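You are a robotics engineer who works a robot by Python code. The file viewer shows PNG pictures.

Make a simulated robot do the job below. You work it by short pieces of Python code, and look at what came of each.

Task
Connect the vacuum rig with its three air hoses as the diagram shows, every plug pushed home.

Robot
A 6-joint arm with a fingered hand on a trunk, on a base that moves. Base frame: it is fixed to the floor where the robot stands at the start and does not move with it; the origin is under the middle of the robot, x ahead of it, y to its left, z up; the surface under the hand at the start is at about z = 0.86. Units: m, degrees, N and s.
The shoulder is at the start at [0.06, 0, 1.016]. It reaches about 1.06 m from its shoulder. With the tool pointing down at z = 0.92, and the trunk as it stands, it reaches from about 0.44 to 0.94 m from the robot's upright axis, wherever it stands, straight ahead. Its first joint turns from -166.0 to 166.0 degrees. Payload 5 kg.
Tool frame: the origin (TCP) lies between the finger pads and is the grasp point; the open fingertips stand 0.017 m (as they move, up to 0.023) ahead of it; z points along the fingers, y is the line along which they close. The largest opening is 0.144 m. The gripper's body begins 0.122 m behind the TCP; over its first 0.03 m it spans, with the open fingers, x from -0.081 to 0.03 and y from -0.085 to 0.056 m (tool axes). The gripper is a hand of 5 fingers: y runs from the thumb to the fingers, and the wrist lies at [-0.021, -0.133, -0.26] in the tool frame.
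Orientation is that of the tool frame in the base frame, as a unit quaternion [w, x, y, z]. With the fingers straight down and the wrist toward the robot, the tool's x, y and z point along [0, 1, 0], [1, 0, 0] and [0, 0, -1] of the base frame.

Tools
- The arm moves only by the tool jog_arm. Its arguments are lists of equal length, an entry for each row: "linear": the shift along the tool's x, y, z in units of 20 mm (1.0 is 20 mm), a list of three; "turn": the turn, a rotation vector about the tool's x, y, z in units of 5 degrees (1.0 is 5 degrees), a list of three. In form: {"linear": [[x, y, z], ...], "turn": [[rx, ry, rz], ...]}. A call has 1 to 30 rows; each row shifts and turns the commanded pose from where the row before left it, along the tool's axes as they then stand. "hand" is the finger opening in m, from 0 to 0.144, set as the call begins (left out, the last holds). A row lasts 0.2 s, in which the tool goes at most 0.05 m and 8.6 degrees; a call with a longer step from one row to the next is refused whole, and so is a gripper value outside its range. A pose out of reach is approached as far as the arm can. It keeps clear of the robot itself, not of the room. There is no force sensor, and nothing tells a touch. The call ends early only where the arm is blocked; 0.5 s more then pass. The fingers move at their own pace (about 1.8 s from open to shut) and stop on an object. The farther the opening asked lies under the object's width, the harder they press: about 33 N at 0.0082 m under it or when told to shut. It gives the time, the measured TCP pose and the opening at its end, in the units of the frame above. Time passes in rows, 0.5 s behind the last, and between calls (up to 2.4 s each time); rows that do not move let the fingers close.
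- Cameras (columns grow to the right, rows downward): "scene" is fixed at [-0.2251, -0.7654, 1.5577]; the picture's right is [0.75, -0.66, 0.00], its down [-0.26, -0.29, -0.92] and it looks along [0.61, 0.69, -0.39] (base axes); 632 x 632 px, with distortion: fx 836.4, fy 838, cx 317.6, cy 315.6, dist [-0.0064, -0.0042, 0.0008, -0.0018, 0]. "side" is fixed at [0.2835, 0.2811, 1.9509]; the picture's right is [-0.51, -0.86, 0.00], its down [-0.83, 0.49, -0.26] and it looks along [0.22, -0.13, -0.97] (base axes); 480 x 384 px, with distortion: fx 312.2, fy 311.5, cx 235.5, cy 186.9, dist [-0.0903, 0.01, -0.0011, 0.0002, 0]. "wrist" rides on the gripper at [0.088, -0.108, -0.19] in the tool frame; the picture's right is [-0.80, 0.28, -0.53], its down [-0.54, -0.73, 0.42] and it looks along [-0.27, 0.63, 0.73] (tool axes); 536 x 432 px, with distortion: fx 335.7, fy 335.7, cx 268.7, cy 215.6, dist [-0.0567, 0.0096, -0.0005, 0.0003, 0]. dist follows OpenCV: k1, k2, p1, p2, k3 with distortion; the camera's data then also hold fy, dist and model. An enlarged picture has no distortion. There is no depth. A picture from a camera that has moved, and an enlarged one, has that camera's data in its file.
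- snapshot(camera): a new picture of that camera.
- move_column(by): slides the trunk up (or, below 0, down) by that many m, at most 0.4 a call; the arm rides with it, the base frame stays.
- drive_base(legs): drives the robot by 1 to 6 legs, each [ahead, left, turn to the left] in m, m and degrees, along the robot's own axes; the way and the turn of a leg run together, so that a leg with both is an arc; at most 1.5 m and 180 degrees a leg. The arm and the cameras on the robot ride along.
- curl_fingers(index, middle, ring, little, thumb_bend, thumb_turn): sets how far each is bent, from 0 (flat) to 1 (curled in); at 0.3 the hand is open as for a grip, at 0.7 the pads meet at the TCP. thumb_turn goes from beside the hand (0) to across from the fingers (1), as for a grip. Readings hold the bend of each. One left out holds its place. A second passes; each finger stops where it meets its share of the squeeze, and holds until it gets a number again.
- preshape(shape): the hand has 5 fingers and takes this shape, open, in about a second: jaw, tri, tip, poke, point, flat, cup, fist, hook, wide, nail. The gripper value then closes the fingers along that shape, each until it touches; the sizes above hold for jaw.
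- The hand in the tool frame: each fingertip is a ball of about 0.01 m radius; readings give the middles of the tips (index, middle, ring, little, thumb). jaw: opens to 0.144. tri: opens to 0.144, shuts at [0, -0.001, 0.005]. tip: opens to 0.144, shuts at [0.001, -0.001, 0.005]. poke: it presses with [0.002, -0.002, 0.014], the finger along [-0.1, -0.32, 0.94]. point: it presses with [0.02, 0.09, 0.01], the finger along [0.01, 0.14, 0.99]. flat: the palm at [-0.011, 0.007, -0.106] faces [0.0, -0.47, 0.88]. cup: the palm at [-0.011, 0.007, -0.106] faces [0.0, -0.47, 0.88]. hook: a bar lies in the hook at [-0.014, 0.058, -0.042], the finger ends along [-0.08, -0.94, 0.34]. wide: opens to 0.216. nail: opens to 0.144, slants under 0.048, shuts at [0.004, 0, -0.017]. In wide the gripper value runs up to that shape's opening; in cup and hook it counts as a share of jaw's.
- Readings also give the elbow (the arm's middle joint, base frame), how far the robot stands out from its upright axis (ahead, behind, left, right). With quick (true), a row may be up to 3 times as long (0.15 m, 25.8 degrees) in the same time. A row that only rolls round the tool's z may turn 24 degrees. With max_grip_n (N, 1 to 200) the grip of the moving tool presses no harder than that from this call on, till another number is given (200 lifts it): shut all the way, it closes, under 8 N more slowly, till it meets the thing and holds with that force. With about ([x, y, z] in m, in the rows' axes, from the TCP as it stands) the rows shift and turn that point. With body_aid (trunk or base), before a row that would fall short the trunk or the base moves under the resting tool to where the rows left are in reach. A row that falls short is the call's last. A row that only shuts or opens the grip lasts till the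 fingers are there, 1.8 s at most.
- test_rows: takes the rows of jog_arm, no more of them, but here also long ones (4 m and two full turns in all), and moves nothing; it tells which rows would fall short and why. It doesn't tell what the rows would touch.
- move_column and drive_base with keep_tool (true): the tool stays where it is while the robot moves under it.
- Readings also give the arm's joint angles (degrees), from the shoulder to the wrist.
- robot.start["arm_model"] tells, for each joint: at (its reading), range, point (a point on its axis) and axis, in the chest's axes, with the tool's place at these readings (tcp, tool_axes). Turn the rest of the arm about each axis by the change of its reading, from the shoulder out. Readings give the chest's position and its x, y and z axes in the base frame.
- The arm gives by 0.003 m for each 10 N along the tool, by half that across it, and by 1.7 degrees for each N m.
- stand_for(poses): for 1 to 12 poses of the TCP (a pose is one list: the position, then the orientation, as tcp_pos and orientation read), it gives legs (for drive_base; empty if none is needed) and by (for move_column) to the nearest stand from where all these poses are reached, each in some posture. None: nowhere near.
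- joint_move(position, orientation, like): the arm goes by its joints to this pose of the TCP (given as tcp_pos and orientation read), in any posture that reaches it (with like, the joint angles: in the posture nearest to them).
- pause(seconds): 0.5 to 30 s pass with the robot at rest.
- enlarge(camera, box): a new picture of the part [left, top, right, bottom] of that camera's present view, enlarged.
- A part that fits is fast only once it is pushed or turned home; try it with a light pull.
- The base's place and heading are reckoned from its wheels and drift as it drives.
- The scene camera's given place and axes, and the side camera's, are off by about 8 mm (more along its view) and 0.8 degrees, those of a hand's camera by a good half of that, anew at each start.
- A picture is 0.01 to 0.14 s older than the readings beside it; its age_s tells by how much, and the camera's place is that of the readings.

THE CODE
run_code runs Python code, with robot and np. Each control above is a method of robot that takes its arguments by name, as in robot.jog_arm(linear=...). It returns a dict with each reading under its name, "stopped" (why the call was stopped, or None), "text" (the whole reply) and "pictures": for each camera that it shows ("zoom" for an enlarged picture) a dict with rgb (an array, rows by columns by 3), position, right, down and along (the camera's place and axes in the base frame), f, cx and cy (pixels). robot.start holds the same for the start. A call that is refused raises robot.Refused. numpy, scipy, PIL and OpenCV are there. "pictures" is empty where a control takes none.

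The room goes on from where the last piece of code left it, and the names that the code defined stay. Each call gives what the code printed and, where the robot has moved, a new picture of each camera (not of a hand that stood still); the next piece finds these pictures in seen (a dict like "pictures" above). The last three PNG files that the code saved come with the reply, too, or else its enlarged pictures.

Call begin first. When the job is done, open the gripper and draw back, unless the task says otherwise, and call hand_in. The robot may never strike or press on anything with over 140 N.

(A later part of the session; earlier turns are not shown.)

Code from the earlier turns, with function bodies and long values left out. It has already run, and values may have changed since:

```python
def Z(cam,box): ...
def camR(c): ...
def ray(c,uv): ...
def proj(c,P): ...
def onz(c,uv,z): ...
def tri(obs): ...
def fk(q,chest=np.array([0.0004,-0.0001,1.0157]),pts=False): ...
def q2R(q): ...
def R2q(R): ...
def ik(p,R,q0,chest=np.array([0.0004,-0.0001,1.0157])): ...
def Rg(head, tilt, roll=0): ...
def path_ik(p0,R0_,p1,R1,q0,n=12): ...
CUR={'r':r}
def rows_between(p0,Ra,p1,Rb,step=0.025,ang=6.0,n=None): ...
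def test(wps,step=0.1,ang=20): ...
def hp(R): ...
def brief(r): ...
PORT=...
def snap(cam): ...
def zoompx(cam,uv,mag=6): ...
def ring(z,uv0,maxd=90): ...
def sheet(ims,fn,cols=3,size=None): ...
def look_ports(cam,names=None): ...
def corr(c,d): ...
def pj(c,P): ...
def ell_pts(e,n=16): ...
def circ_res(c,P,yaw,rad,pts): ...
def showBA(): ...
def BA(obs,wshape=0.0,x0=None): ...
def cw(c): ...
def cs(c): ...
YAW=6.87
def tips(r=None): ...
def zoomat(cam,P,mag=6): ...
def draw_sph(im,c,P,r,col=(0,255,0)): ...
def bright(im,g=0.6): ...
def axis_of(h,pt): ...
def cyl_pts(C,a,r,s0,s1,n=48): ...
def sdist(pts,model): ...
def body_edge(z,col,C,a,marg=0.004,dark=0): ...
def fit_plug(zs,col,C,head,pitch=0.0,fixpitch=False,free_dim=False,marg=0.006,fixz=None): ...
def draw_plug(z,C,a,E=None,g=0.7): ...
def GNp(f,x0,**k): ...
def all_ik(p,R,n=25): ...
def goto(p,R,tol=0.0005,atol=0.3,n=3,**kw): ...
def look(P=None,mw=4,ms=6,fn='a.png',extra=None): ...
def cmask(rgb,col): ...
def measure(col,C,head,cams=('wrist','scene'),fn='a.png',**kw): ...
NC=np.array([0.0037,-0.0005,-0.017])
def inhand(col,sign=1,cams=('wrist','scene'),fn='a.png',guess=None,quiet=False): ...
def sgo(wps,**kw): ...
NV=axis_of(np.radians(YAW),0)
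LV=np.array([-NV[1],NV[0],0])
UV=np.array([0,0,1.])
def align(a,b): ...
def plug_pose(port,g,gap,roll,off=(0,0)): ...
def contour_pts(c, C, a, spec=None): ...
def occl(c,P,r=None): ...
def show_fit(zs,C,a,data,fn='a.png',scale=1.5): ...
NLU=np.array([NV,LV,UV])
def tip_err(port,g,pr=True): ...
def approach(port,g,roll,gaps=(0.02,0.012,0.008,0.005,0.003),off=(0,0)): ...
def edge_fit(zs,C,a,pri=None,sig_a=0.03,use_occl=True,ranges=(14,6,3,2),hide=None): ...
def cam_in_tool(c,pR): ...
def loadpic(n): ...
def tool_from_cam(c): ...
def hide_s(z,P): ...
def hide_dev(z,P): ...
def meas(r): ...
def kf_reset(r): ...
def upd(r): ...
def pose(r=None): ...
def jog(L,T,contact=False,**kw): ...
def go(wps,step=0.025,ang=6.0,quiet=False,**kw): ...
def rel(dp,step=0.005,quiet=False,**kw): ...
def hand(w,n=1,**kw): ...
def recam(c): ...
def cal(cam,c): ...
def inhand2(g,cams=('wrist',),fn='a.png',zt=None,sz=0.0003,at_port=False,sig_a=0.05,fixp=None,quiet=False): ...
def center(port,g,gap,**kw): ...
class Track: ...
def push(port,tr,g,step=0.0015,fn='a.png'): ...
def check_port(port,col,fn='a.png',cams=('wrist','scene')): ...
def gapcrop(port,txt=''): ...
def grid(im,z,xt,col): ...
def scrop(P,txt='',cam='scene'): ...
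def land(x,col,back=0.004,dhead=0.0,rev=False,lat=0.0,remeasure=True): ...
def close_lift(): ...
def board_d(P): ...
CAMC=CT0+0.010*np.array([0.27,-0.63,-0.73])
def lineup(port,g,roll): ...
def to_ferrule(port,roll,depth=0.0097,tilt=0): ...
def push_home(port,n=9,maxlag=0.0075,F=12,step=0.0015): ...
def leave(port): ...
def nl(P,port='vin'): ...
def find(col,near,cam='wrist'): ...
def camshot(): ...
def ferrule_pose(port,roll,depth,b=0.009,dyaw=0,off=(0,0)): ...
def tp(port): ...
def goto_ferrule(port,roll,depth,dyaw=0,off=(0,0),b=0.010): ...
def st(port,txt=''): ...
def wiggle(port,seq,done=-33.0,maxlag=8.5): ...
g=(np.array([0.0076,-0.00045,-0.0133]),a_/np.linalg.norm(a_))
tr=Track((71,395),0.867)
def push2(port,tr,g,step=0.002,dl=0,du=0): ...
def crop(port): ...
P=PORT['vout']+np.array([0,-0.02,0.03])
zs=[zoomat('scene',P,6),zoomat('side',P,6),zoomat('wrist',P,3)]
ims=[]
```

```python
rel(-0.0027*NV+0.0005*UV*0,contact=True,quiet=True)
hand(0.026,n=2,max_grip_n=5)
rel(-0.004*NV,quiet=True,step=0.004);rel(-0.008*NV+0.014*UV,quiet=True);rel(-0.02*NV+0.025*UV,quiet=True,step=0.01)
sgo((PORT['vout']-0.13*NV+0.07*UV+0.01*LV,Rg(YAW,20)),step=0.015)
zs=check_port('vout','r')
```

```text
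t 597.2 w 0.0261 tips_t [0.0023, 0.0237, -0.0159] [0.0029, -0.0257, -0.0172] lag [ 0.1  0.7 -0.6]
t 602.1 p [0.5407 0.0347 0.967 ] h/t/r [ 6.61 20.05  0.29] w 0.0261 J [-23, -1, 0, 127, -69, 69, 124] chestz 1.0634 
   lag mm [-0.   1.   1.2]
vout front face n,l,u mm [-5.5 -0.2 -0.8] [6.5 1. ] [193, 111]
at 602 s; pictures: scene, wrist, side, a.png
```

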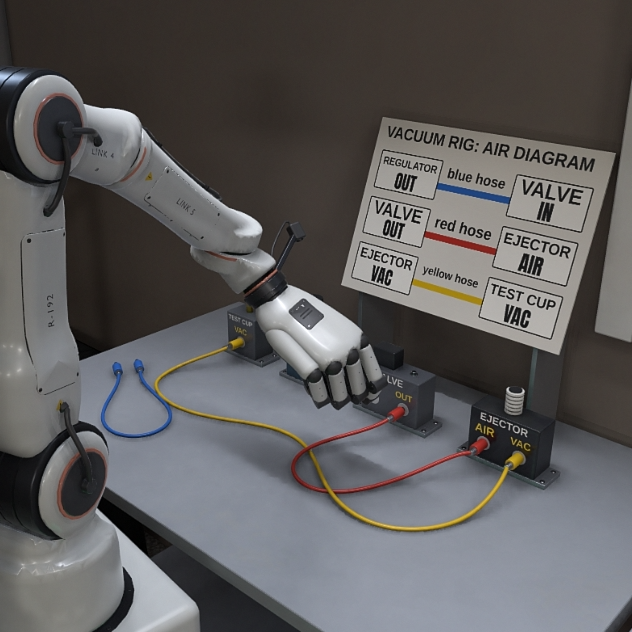

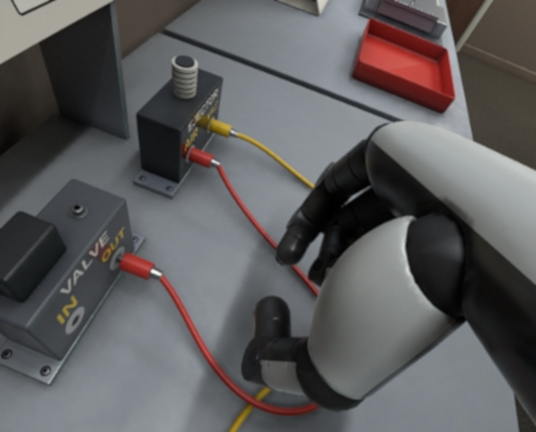

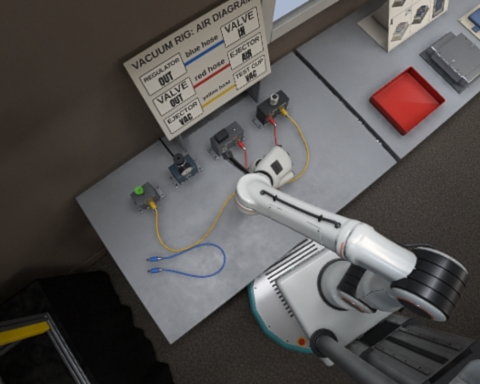

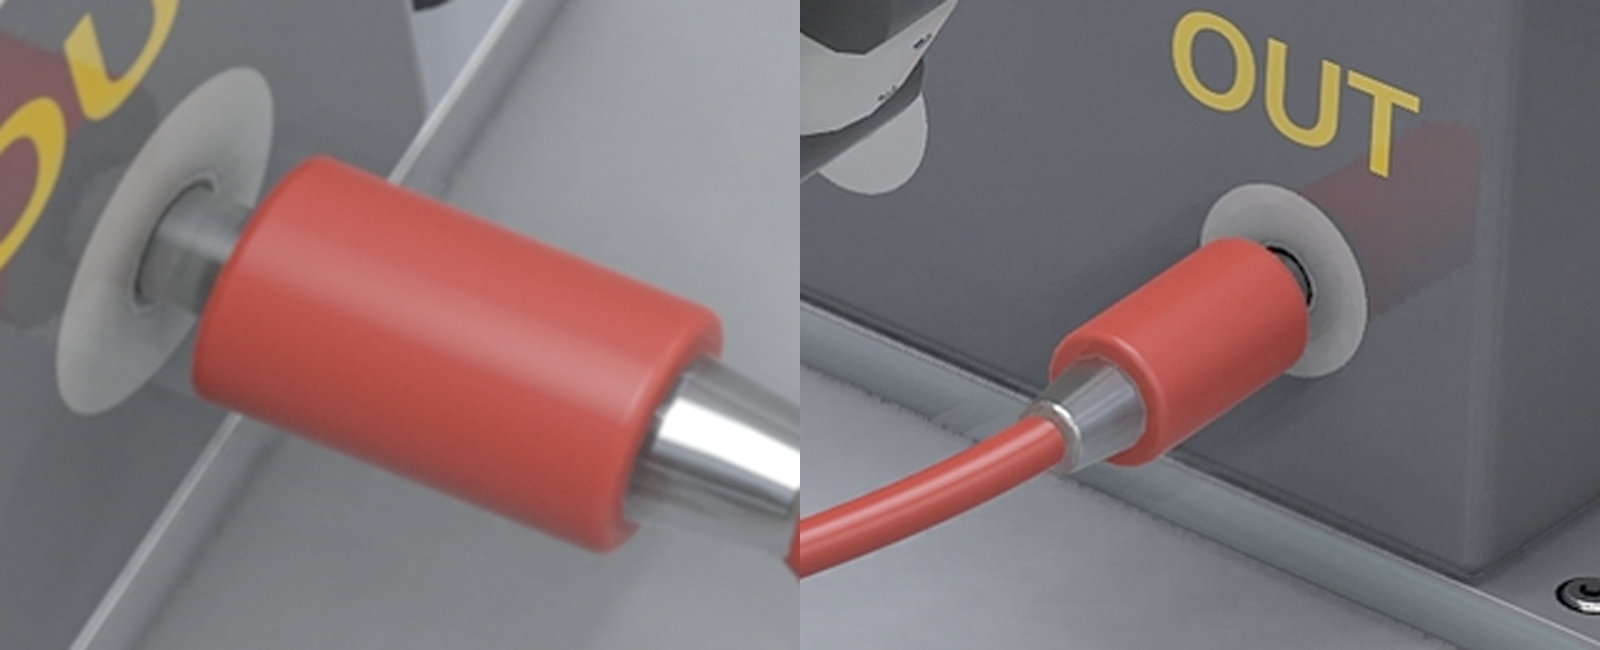

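```python
p,R=ferrule_pose('vout',-4,0.014,0.006,-5);print(board_d(p+R@CAMC))
goto_ferrule('vout',-4,0.0085,-5,(-0.001,-0.0002))
hand(0.0,n=2,max_grip_n=12)
def seat(port,maxlag=7.5,done=-32.3,nmax=24):
    circ=[(0,-0.8),(0.8,0),(0,0.8),(0,0.8),(-0.8,0),(-0.8,0),(0,-0.8),(0.8,0)]
    lg,bn=st(port);k=0
    for i in range(nmax):
        if lg[0]>-3.5: d=(1.5,0,0)
        else:
            d=((0.8 if lg[0]>-(maxlag-1) else 0),)+circ[k%8];k+=1
        rel(NLU.T@np.array(d)/1000,contact=True,quiet=True)
        lg,bn=st(port,str(d))
        if bn>done or lg[0]<-maxlag-1.2 or np.abs(lg[1:]).max()>3.5 or CUR['r']['gripper_width']>0.007: break
    return bn
seat('vout',nmax=16)
zs=look(PORT['vout']-0.03*NV,5,6)
```

```text
0.03400266822777703
t 602.3 w 0.0261 tips_t [0.0023, 0.0237, -0.0159] [0.0029, -0.0257, -0.0172] lag [-0.   0.4  0.3]
t 609.3 w 0.0031 tips_t [0.0056, 0.0089, -0.0156] [0.0028, -0.0153, -0.018] lag [0.2 0.4 0.5]
[[-39.2, -10.5, 0.5], [-39.8, 13.9, 1.2]]
t 609.8 w 0.0025 tips_t [0.0056, 0.0089, -0.0156] [0.0028, -0.0153, -0.018] lag [0.2 0.4 0.6]
 lag [0.2 0.4 0.6] pinch n -40.2 tips [[-39.1, -10.5, 0.6], [-39.8, 14.0, 1.3]] w 0.0025
(1.5, 0, 0) lag [-0.7 -1.1 -0.3] pinch n -39.6 tips [[-38.6, -12.0, -0.3], [-39.2, 12.5, 0.5]] w 0.0023
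(1.5, 0, 0) lag [-2.1 -1.1 -0.4] pinch n -39.5 tips [[-38.5, -12.0, -0.4], [-39.1, 12.5, 0.4]] w 0.0023
(1.5, 0, 0) lag [-3.1 -0.6  0.4] pinch n -39.0 tips [[-38.0, -11.5, 0.4], [-39.3, 13.1, 1.5]] w 0.0023
(1.5, 0, 0) lag [-3.3 -1.2 -0.3] pinch n -37.7 tips [[-36.7, -12.1, -0.3], [-38.0, 12.5, 0.8]] w 0.0022
(1.5, 0, 0) lag [-4.2 -0.8 -0.9] pinch n -37.1 tips [[-36.1, -11.7, -0.9], [-38.5, 12.3, -0.4]] w 0.0022
(0.8, 0, -0.8) lag [-4.6 -0.9 -0.4] pinch n -36.6 tips [[-35.6, -11.8, -1.2], [-38.1, 12.2, -0.7]] w 0.0022
(0.8, 0.8, 0) lag [-5.4 -1.7 -0.4] pinch n -36.6 tips [[-35.6, -11.8, -1.2], [-38.1, 12.2, -0.7]] w 0.0022
(0.8, 0, 0.8) lag [-5.6 -2.  -1. ] pinch n -36.0 tips [[-35.0, -12.1, -1.0], [-37.5, 11.9, -0.4]] w 0.0022
(0.8, 0, 0.8) lag [-6.4 -1.1 -1.2] pinch n -36.0 tips [[-35.0, -11.2, -0.5], [-37.5, 12.8, 0.1]] w 0.0022
(0.8, -0.8, 0) lag [-6.7 -0.2 -1. ] pinch n -35.5 tips [[-35.0, -12.8, -0.5], [-37.0, 12.9, 0.3]] w 0.0022
(0, -0.8, 0) lag [-6.1 -0.2 -1. ] pinch n -35.0 tips [[-34.8, -13.0, 0.1], [-36.5, 12.1, 0.3]] w 0.0022
(0.8, 0, -0.8) lag [-6.3 -0.4 -0.8] pinch n -34.4 tips [[-34.2, -13.2, -0.5], [-37.9, 12.4, 0.2]] w 0.0022
(0.8, 0.8, 0) lag [-3.8  0.1 -0.3] pinch n -31.0 tips [[-30.8, -11.9, 0.0], [-32.2, 13.2, 1.0]] w 0.0022
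at 616 s; pictures: scene, wrist, side, a.png
```

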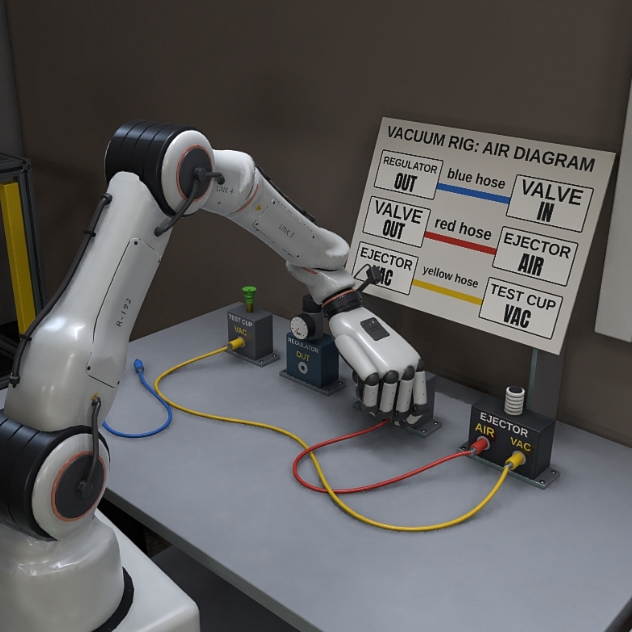

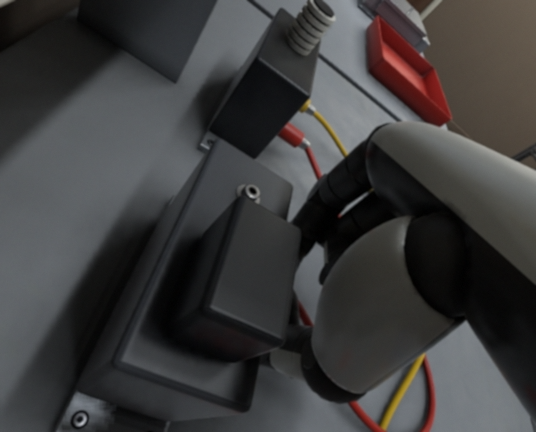

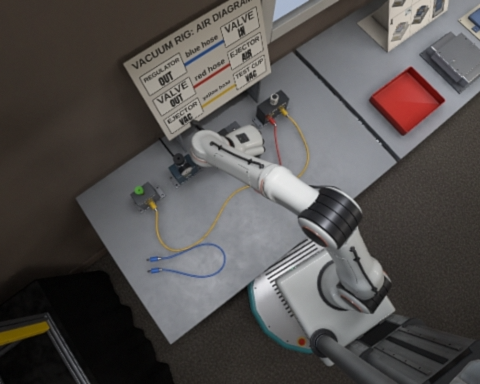

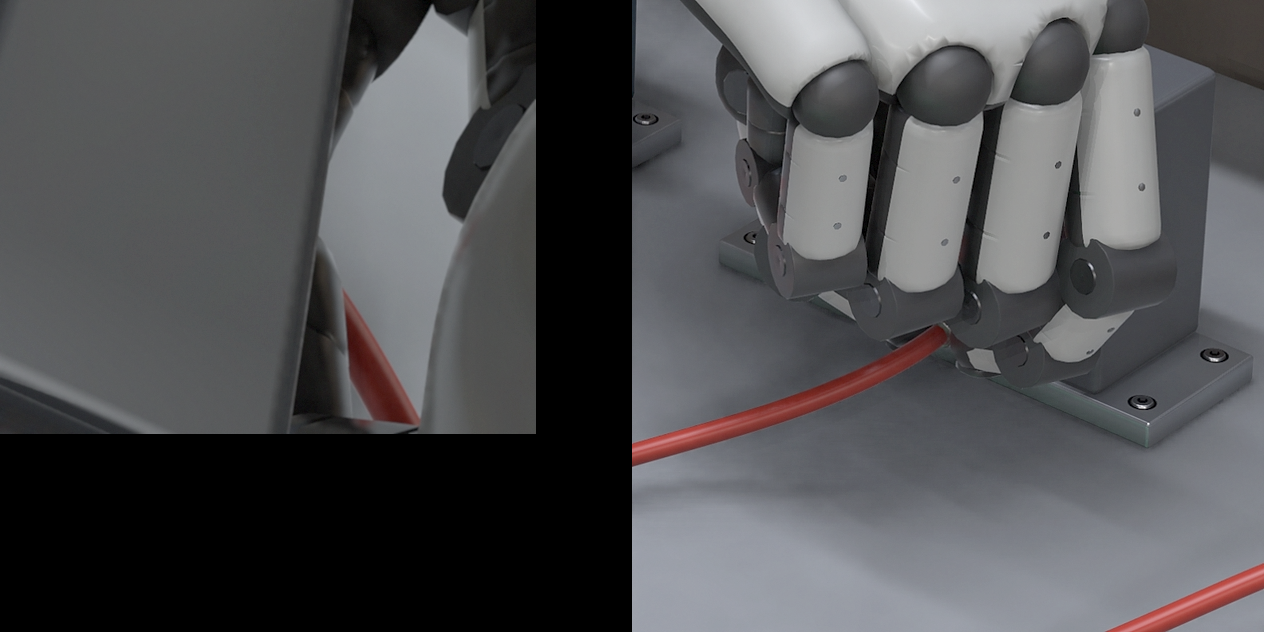

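```python
rel(0.0012*NV,contact=True,quiet=True);st('vout')
leave('vout')
sgo((PORT['vout']-0.13*NV+0.07*UV+0.01*LV,Rg(YAW,20)),step=0.015)
zs=check_port('vout','r')
```

```text
lag [-4.9 -0.  -0.4] pinch n -31.0 tips [[-30.8, -12.0, -0.1], [-32.2, 13.1, 0.9]] w 0.0022
t 618.0 w 0.033 tips_t [0.0033, 0.027, -0.0166] [0.0032, -0.0282, -0.0186] lag [ 0.  -0.2  0.6]
t 622.9 p [0.5405 0.0338 0.9665] h/t/r [ 6.96 20.23  0.01] w 0.033 J [-23, -1, 0, 128, -69, 68, 124] chestz 1.0627 
   lag mm [-0.3 -0.4  0.4]
vout front face n,l,u mm [ 0.3 -0.4 -0.7] [6.8 0.9] [221, 109]
at 623 s; pictures: scene, wrist, side, a.png
```

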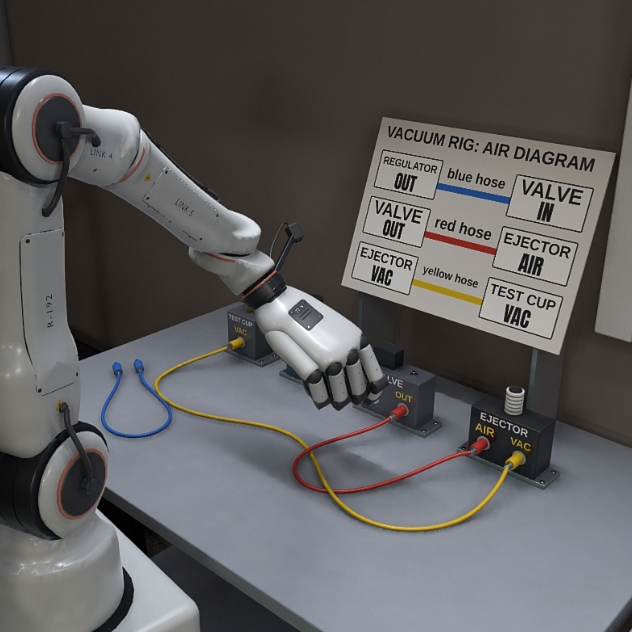

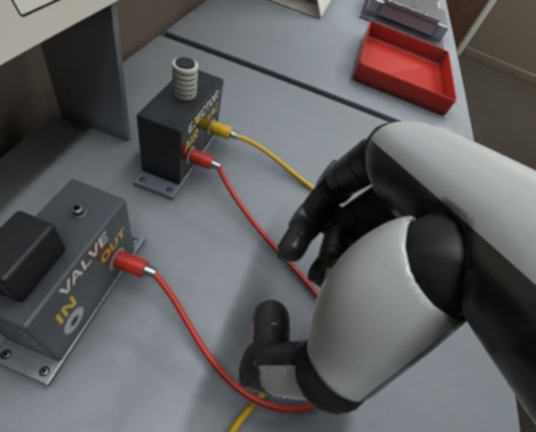

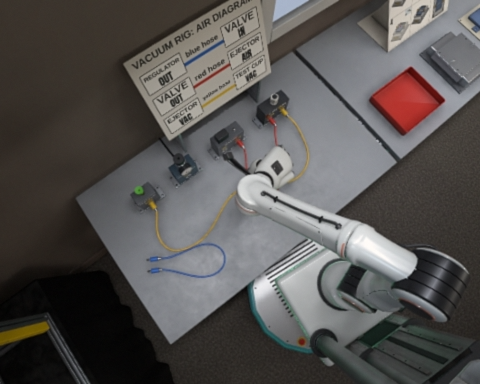

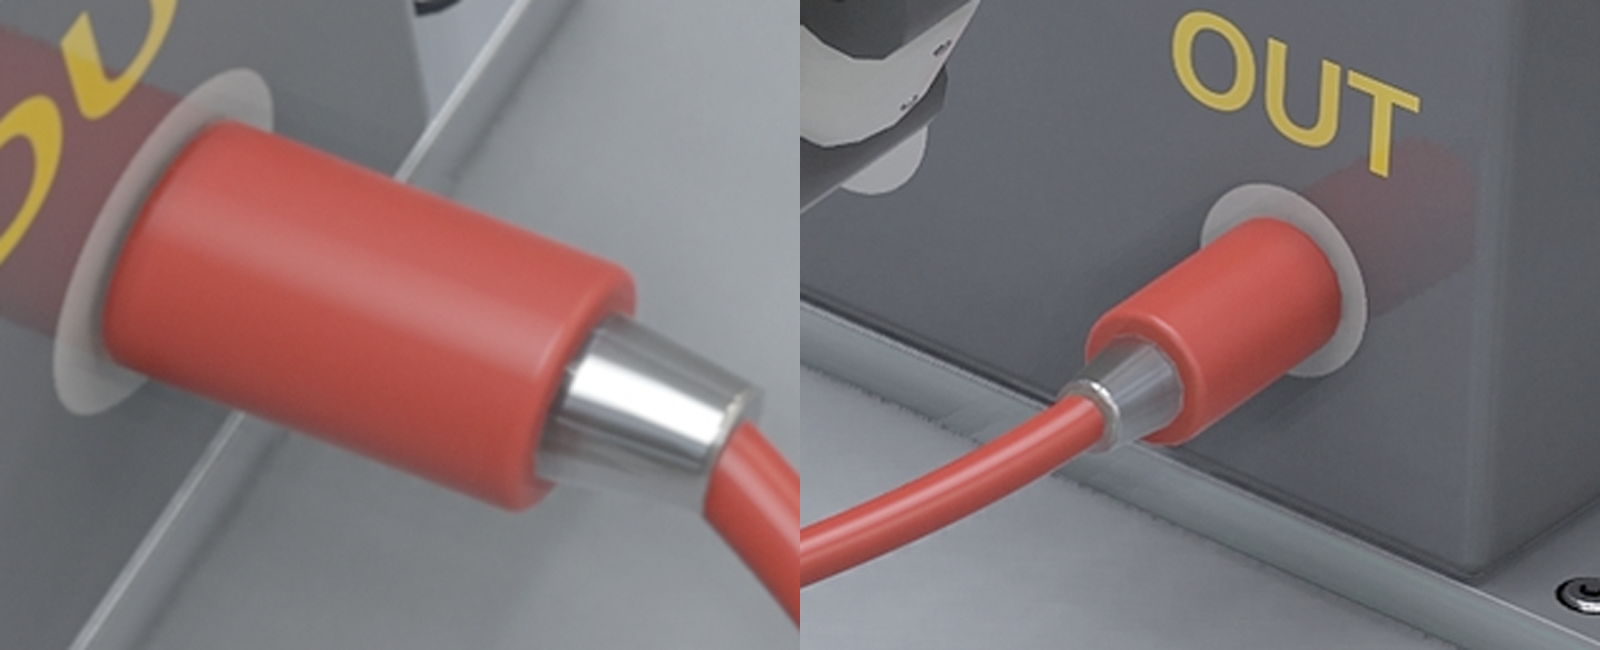

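```python
sgo([(np.array([0.50,0.20,0.99]),Rg(30,10)),(np.array([0.44,0.42,0.95]),Rg(62,10))],step=0.025)
C1=find('b',np.array([0.419,0.518,0.868]));C2=find('b',np.array([0.457,0.504,0.868]));print(C1,C2)
x1=measure('b',C1,65,fixpitch=True,fixz=0.8678,fn='b.png');x2=measure('b',C2,65,fixpitch=True,fixz=0.8678)
```

```text
t 627.4 p [0.439  0.4202 0.9492] h/t/r [61.91  9.97  0.25] w 0.033 J [-61, 13, 0, 110, -64, 66, 102] chestz 1.0637 
   lag mm [-1.1  0.2 -0.8]
[0.4165 0.5104 0.868 ] [0.4539 0.4998 0.868 ]
b C [0.4183 0.5145 0.8678] head,pitch [66.5 -0. ] n [256, 89]
b C [0.4541 0.5001 0.8678] head,pitch [66.2 -0. ] n [229, 96]
at 627 s; pictures: scene, wrist, side, b.png, a.png
```

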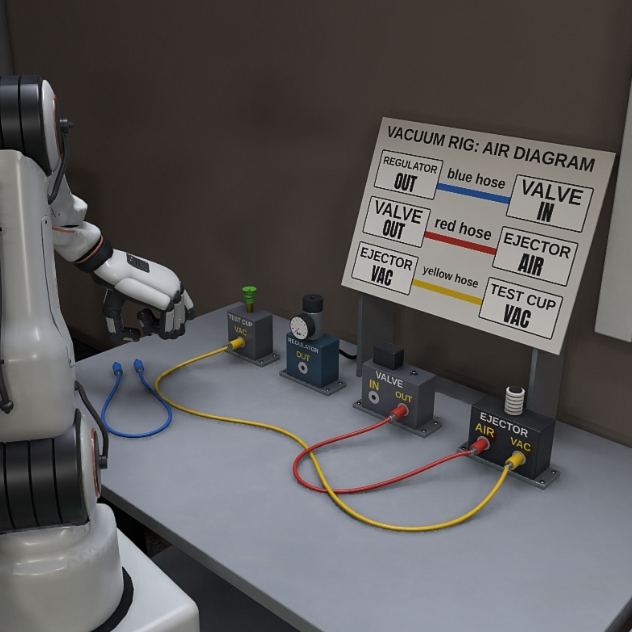

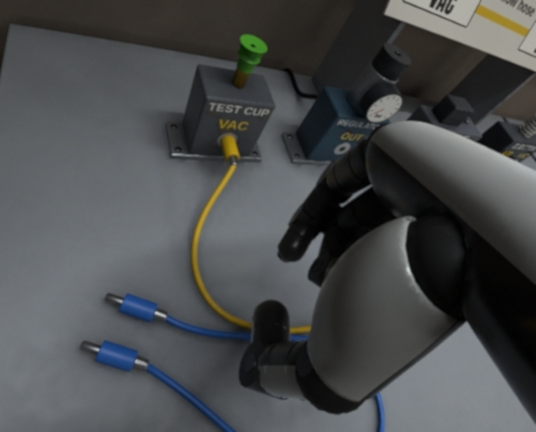

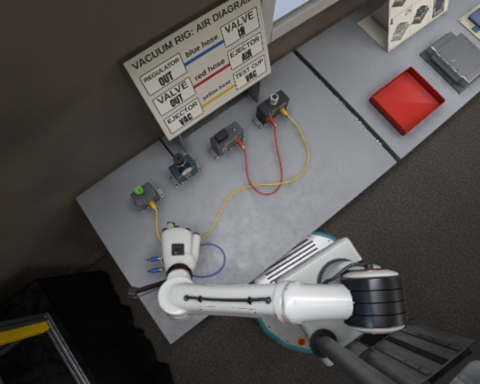

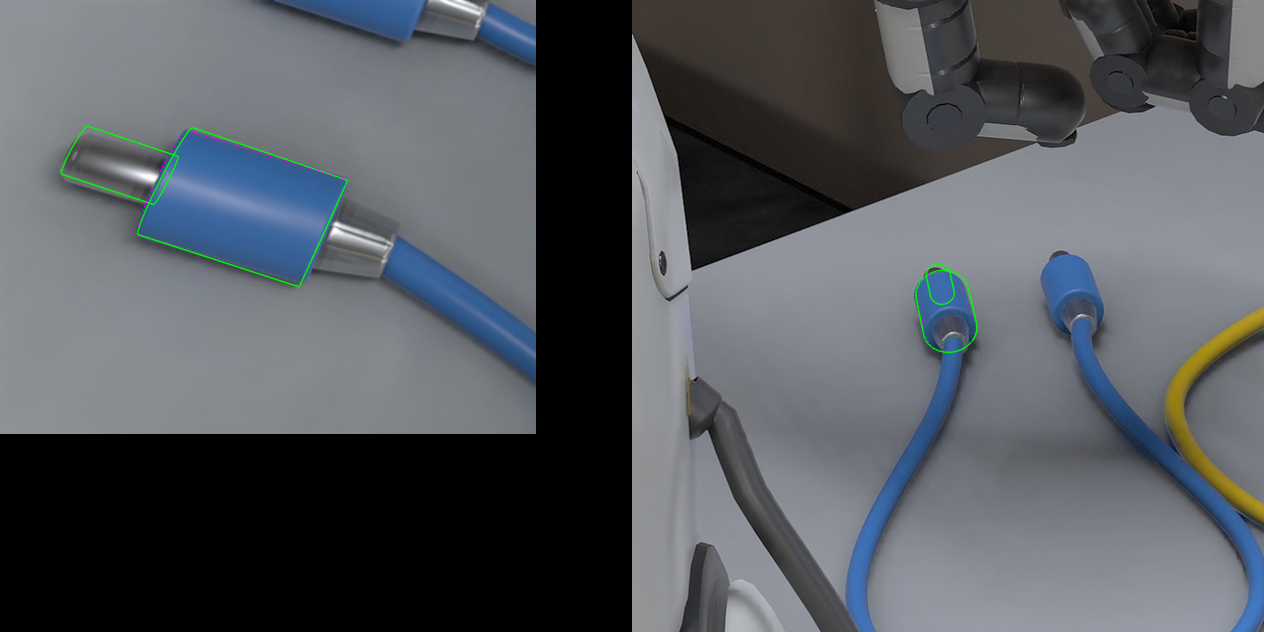

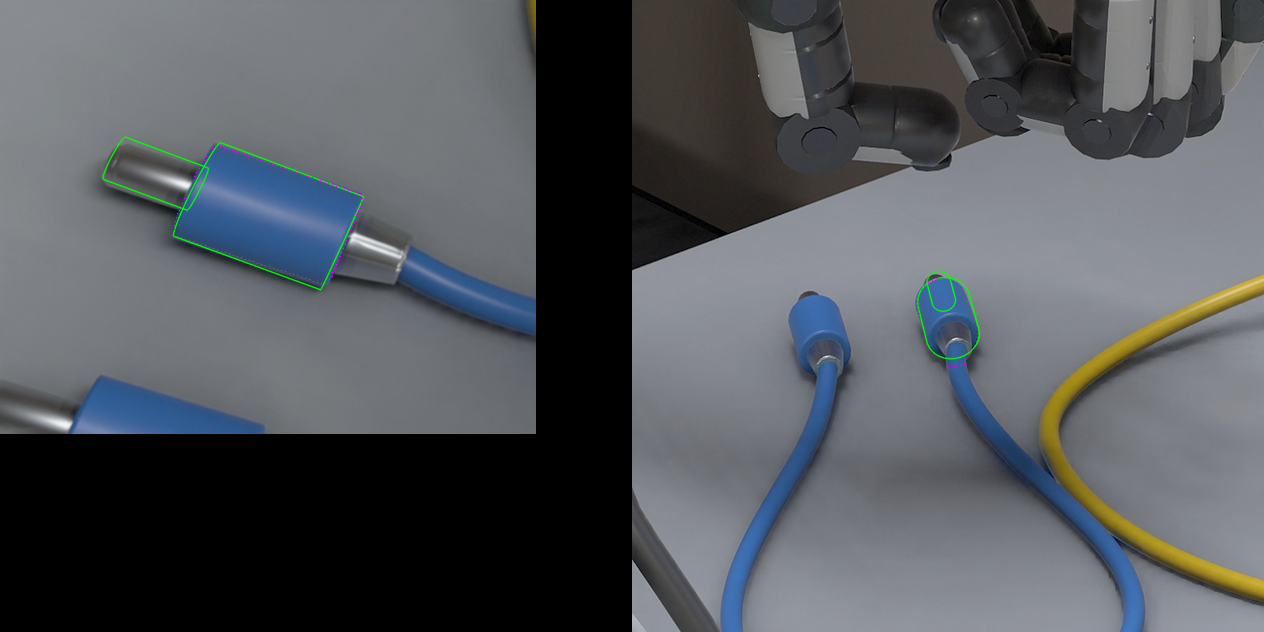

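```python
sd=cal('side',seen['side']);sc=cs(seen['scene']);w=cal('wrist',seen['wrist'])
for uv in [(170,343),(77,197),(250,275),(395,165)]: print('table',onz(sd,uv,0.86))
for uv in [(119,378),(113,392),(105,410),(106,428),(125,436),(150,434),(168,422),(166,405),(150,388),(141,376)]: print('blue sc',uv,onz(sc,uv,0.863))
for uv in [(148,366),(170,381),(200,406),(230,430)]: print('blue1 w',uv,onz(w,uv,0.863))
for uv in [(168,319),(190,327),(215,333),(245,337)]: print('blue2 w',uv,onz(w,uv,0.863))
for uv in [(215,193),(197,240),(200,283),(220,311),(248,326),(300,330)]: print('yel w',uv,onz(w,uv,0.863))
```

```text
table [0.1907 0.5854 0.86  ]
table [0.8013 0.6513 0.86  ]
table [0.2456 0.2465 0.86  ]
table [ 0.3028 -0.4319  0.86  ]
blue sc (119, 378) [0.407  0.4899 0.863 ]
blue sc (113, 392) [0.3727 0.4489 0.863 ]
blue sc (105, 410) [0.3314 0.4002 0.863 ]
blue sc (106, 428) [0.3044 0.3461 0.863 ]
blue sc (125, 436) [0.3153 0.3044 0.863 ]
blue sc (150, 434) [0.3486 0.2843 0.863 ]
blue sc (168, 422) [0.3906 0.2983 0.863 ]
blue sc (166, 405) [0.4184 0.3495 0.863 ]
blue sc (150, 388) [0.4296 0.4205 0.863 ]
blue sc (141, 376) [0.4413 0.4714 0.863 ]
blue1 w (148, 366) [0.41   0.4921 0.863 ]
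blue1 w (170, 381) [0.3976 0.4759 0.863 ]
blue1 w (200, 406) [0.3773 0.4541 0.863 ]
blue1 w (230, 430) [0.3575 0.4323 0.863 ]
blue2 w (168, 319) [0.4453 0.4764 0.863 ]
blue2 w (190, 327) [0.4377 0.4585 0.863 ]
blue2 w (215, 333) [0.4313 0.4374 0.863 ]
blue2 w (245, 337) [0.426  0.4107 0.863 ]
yel w (215, 193) [0.5782 0.4251 0.863 ]
yel w (197, 240) [0.5203 0.4477 0.863 ]
yel w (200, 283) [0.4765 0.4475 0.863 ]
yel w (220, 311) [0.4501 0.4312 0.863 ]
yel w (248, 326) [0.4353 0.4066 0.863 ]
yel w (300, 330) [0.428  0.3546 0.863 ]
at 627 s; pictures: none, as the robot has not moved
```

```python
upd(robot.preshape(shape='poke'));hand(0.0,n=4,max_grip_n=10) if False else rel([0,0,0.001],quiet=True)
r=rel([0,0,-0.001],quiet=True);r=jog([[0,0,0]]*4,[[0,0,0]]*4);print(r['fingertips'])
TIP=np.array(r['fingertips'][0])
a=axis_of(np.radians(66.3),0);lft=np.array([-a[1],a[0],0])
G=(x1[:3]+x2[:3])/2-0.010*a;G[2]=0.873
R=Rg(66,8,0)
sgo([(G+[0,0,0.05]-R@TIP,R),(G+[0,0,0.022]-R@TIP,R)],step=0.012)
zs=look(G,4,6)
```

```text
[[0.0037, -0.0001, 0.0046], [-0.0125, -0.0054, -0.0668], [-0.036, -0.009, -0.0778], [-0.053, -0.0113, -0.0887], [0.0087, -0.0051, -0.0577]]
t 633.3 p [0.4307 0.4945 0.8986] h/t/r [65.98  8.04 -0.24] w 0.0001 J [-66, 26, 0, 101, -65, 65, 103] chestz 1.0637 
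   lag mm [ 0.3  0.5 -0.7]
at 633 s; pictures: scene, wrist, side, a.png
```

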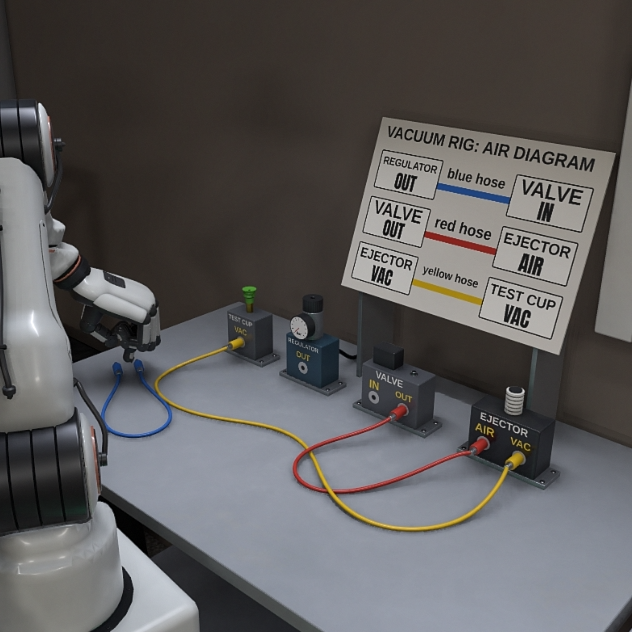

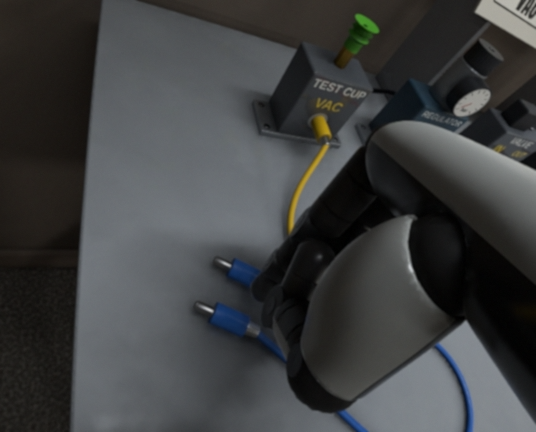

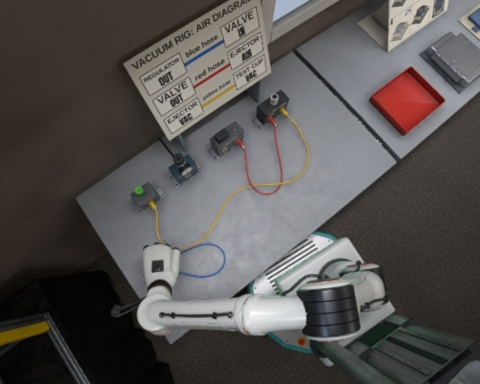

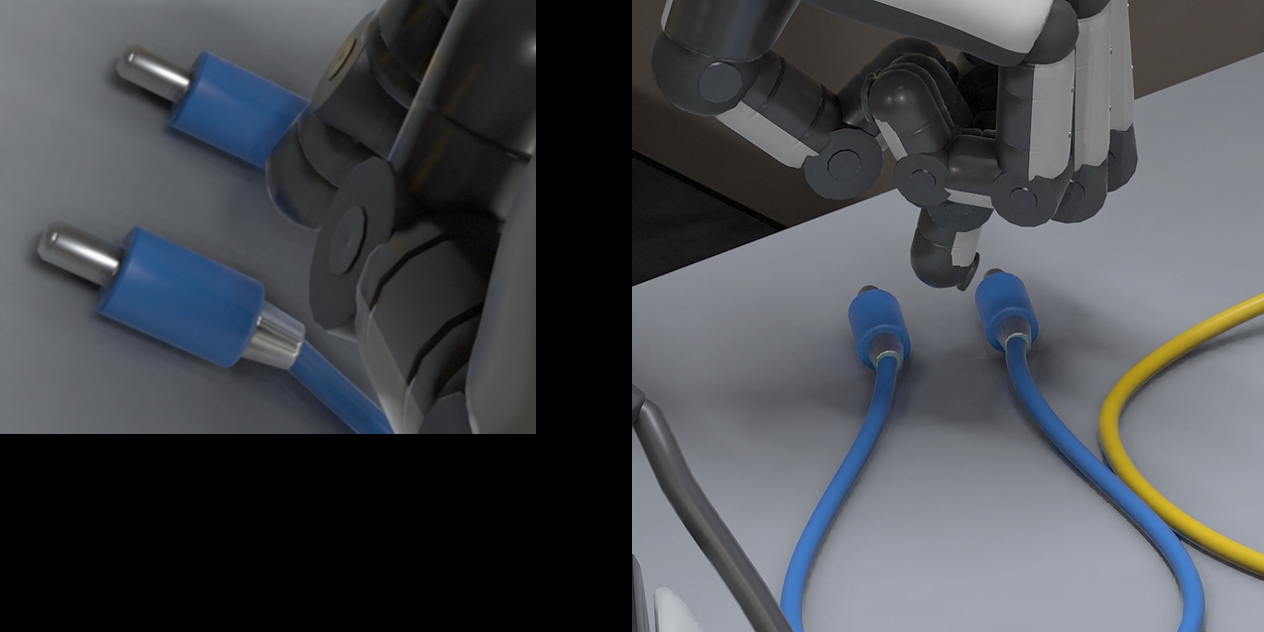

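```python
go((G+0.001*lft+[0,0,0.008]-R@TIP,R),step=0.005,quiet=True)
go((G+0.002*lft+[0,0,0.0005]-R@TIP,R),step=0.003)
rel(0.025*lft-0.001*a,step=0.004,quiet=True)
zs1=look(G+0.03*lft,3,6,fn='b.png')
rel(0.027*lft-0.005*a,step=0.004)
zs=look(G+0.04*lft,3,6)
```

```text
t 635.3 p [0.4289 0.4949 0.8776] h/t/r [66.    7.94  0.04] w 0.0001 J [-66, 28, 0, 101, -65, 64, 105] chestz 1.0637 
   lag mm [ 0.8 -0.   0.2]
t 639.0 p [0.3782 0.5101 0.8778] lag n,l,u mm [-0.3 -1.4  0.3] w 0.0001 tips_t [0.0037, -0.0001, 0.0046] [0.0087, -0.0051, -0.0577]
at 639 s; pictures: scene, wrist, side, b.png, a.png
```

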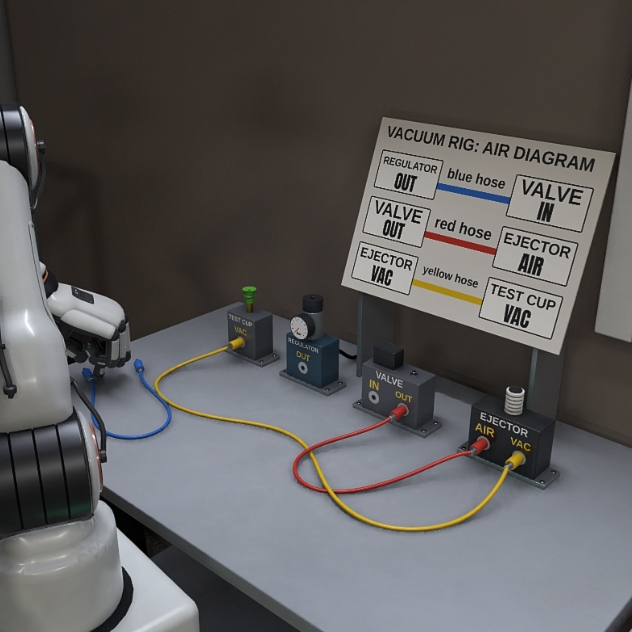

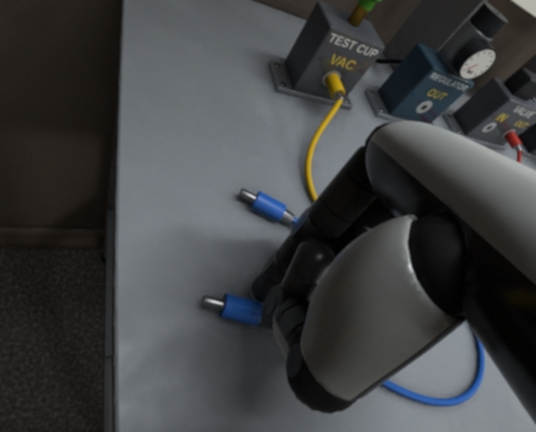

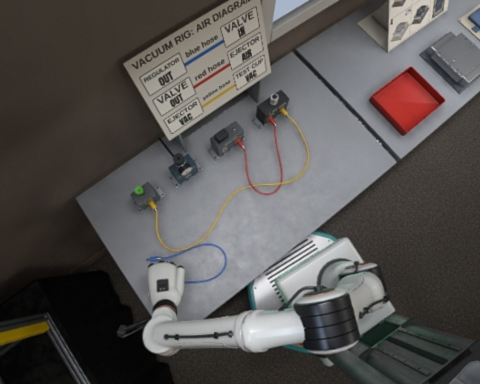

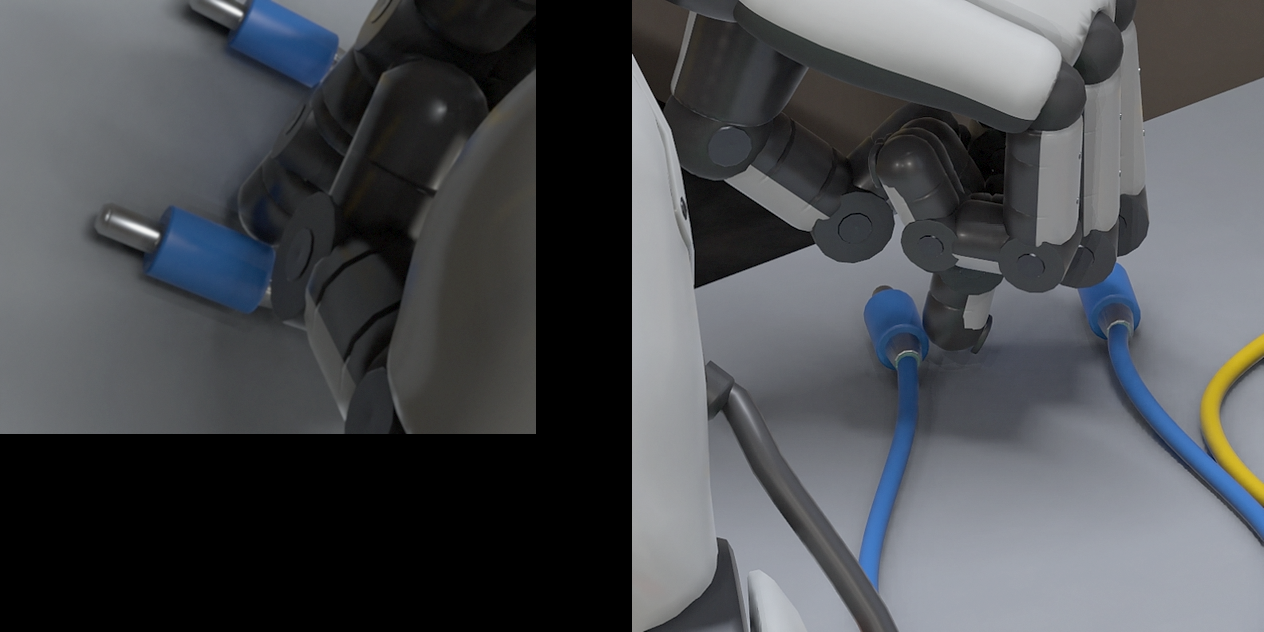

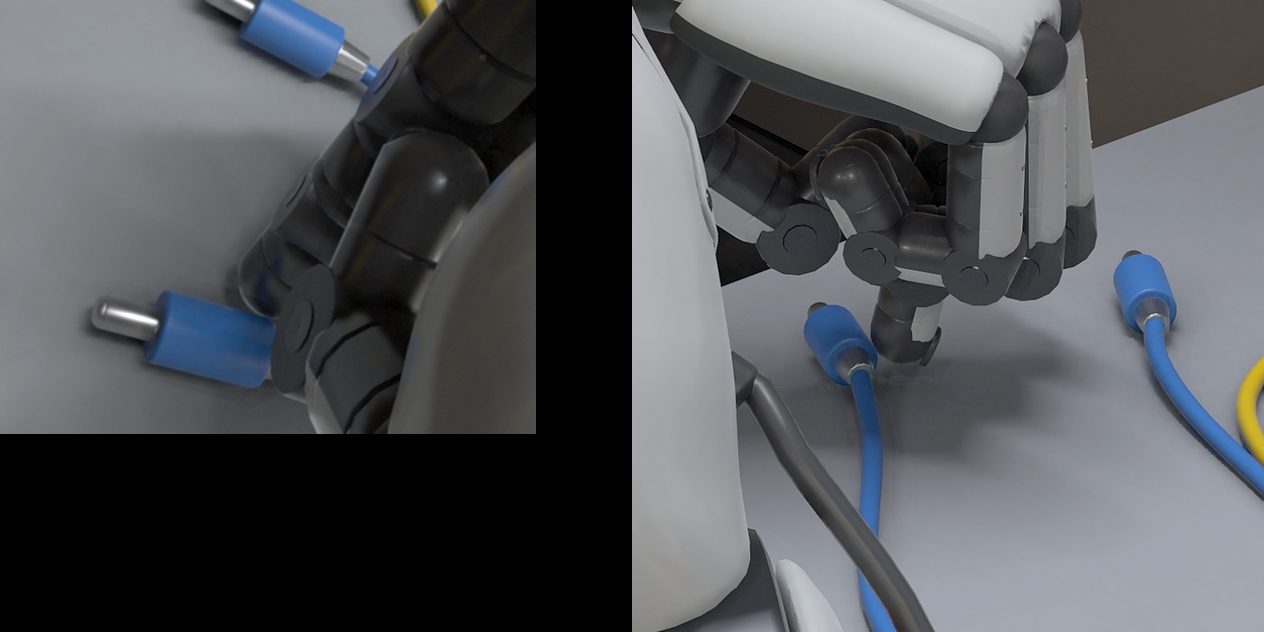

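```python
rel(-0.004*lft+[0,0,0.004],step=0.003,quiet=True);rel([0,0,0.05],step=0.01,quiet=True)
upd(robot.preshape(shape='nail'));hand(0.028,n=4,max_grip_n=3)
R=Rg(66,0,0);sgo((x2[:3]-0.02*a+[0,0,0.055]-R@NC,R),step=0.015)
C1=find('b',np.array([0.367,0.527,0.868]));C2=find('b',x2[:3]);print(C1,C2)
x2=measure('b',C2,66,fixpitch=True,fixz=0.8678)
print('gap',np.linalg.norm(C1-x2[:3]))
```

```text
t 645.4 w 0.0297 tips_t [0.003, 0.0248, -0.0164] [0.0026, -0.0259, -0.0176] lag [ 0.  -0.4  0.9]
t 647.2 p [0.4447 0.4782 0.9051] h/t/r [66.09 -0.01 -0.08] w 0.0297 J [-64, 29, 0, 94, -63, 74, 89] chestz 1.0637 
   lag mm [-0.5  0.1 -1. ]
[0.3637 0.5285 0.868 ] [0.4528 0.4976 0.868 ]
b C [0.4538 0.4997 0.8678] head,pitch [67.  0.] n [195, 88]
gap 0.09455070341435533
at 647 s; pictures: scene, wrist, side, a.png
```

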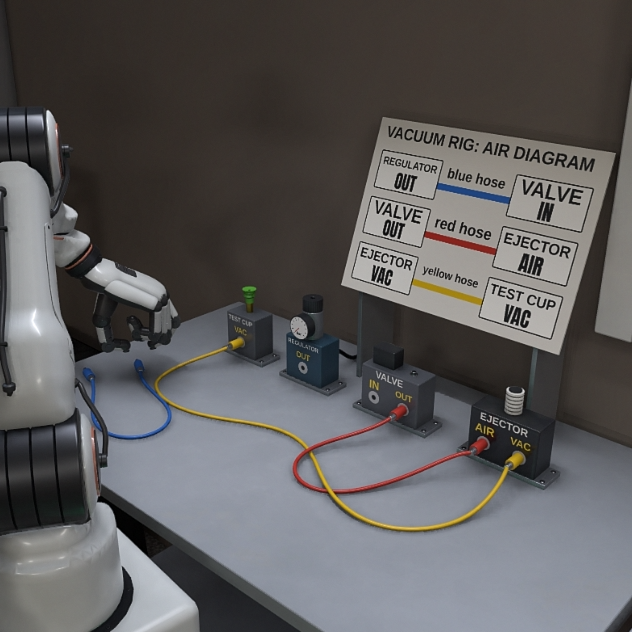

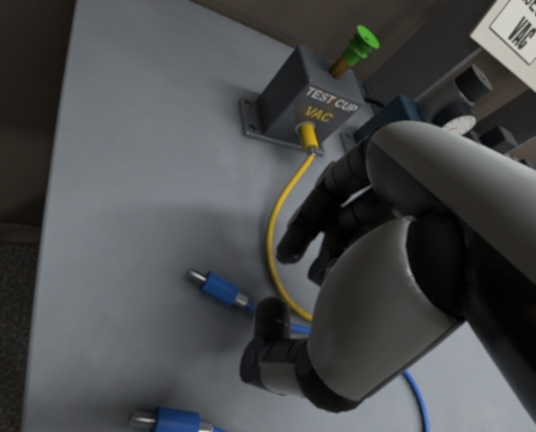

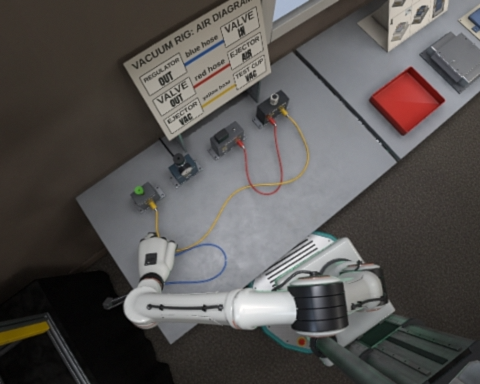

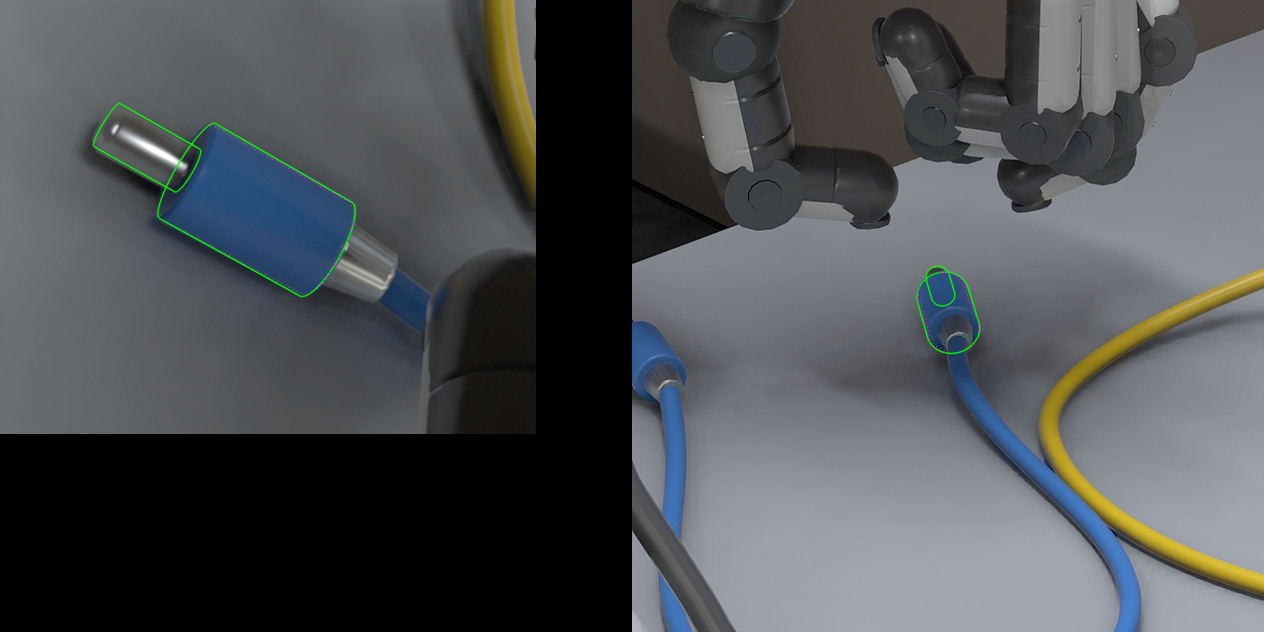

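```python
C=land(x2,'b',back=0.0045)
zs=look(C,4,6,fn='b.png')
ok=close_lift();print(ok)
if ok:
    g=(np.array([0.0073,-0.0,-0.0131]),np.array([0.999,0.0,0.]))
    g=inhand2(g,sz=0.0004);g=inhand2((np.r_[g[0][:2],-0.0131],g[1]),sz=0.0004)
```

```text
remeasured shift mm [0.6 0.1] deg 1.0 73
t 652.5 p [0.4519 0.4921 0.8522] lag n,l,u mm [0.2 0.9 1.7] w 0.0301 tips_t [0.0023, 0.0239, -0.0153] [0.0026, -0.0259, -0.0176]
tips [[0.475  0.4862 0.8692]
 [0.429  0.5051 0.8716]] aim [0.4527 0.4957 0.873 ]
t 654.0 w 0.0127 tips_t [0.0048, 0.0134, -0.0176] [0.0031, -0.0185, -0.0171] lag [0.5 0.6 1.1]
w 0.012
t 656.9 p [0.4516 0.4923 0.8705] lag n,l,u mm [-0.1 -0.3 -0.1] w 0.012 tips_t [0.0041, 0.0154, -0.0159] [0.0031, -0.0185, -0.0171]
t 658.0 w 0.0099 tips_t [0.0037, 0.0135, -0.0163] [0.0031, -0.0187, -0.0174] lag [-0.3 -0.1 -0.2]
True
C_t [  8.2  -0.6 -13.2] a_t [0.999 0.002 0.034] tip_t [ 34.7  -0.5 -12.3] sd [0.16 0.24 0.34] [0.4 0.5] n [62]
C_t [  8.3  -0.5 -13.1] a_t [0.999 0.002 0.036] tip_t [ 34.7  -0.5 -12.2] sd [0.16 0.24 0.34] [0.4 0.5] n [61]
at 658 s; pictures: scene, wrist, side, b.png, a.png
```

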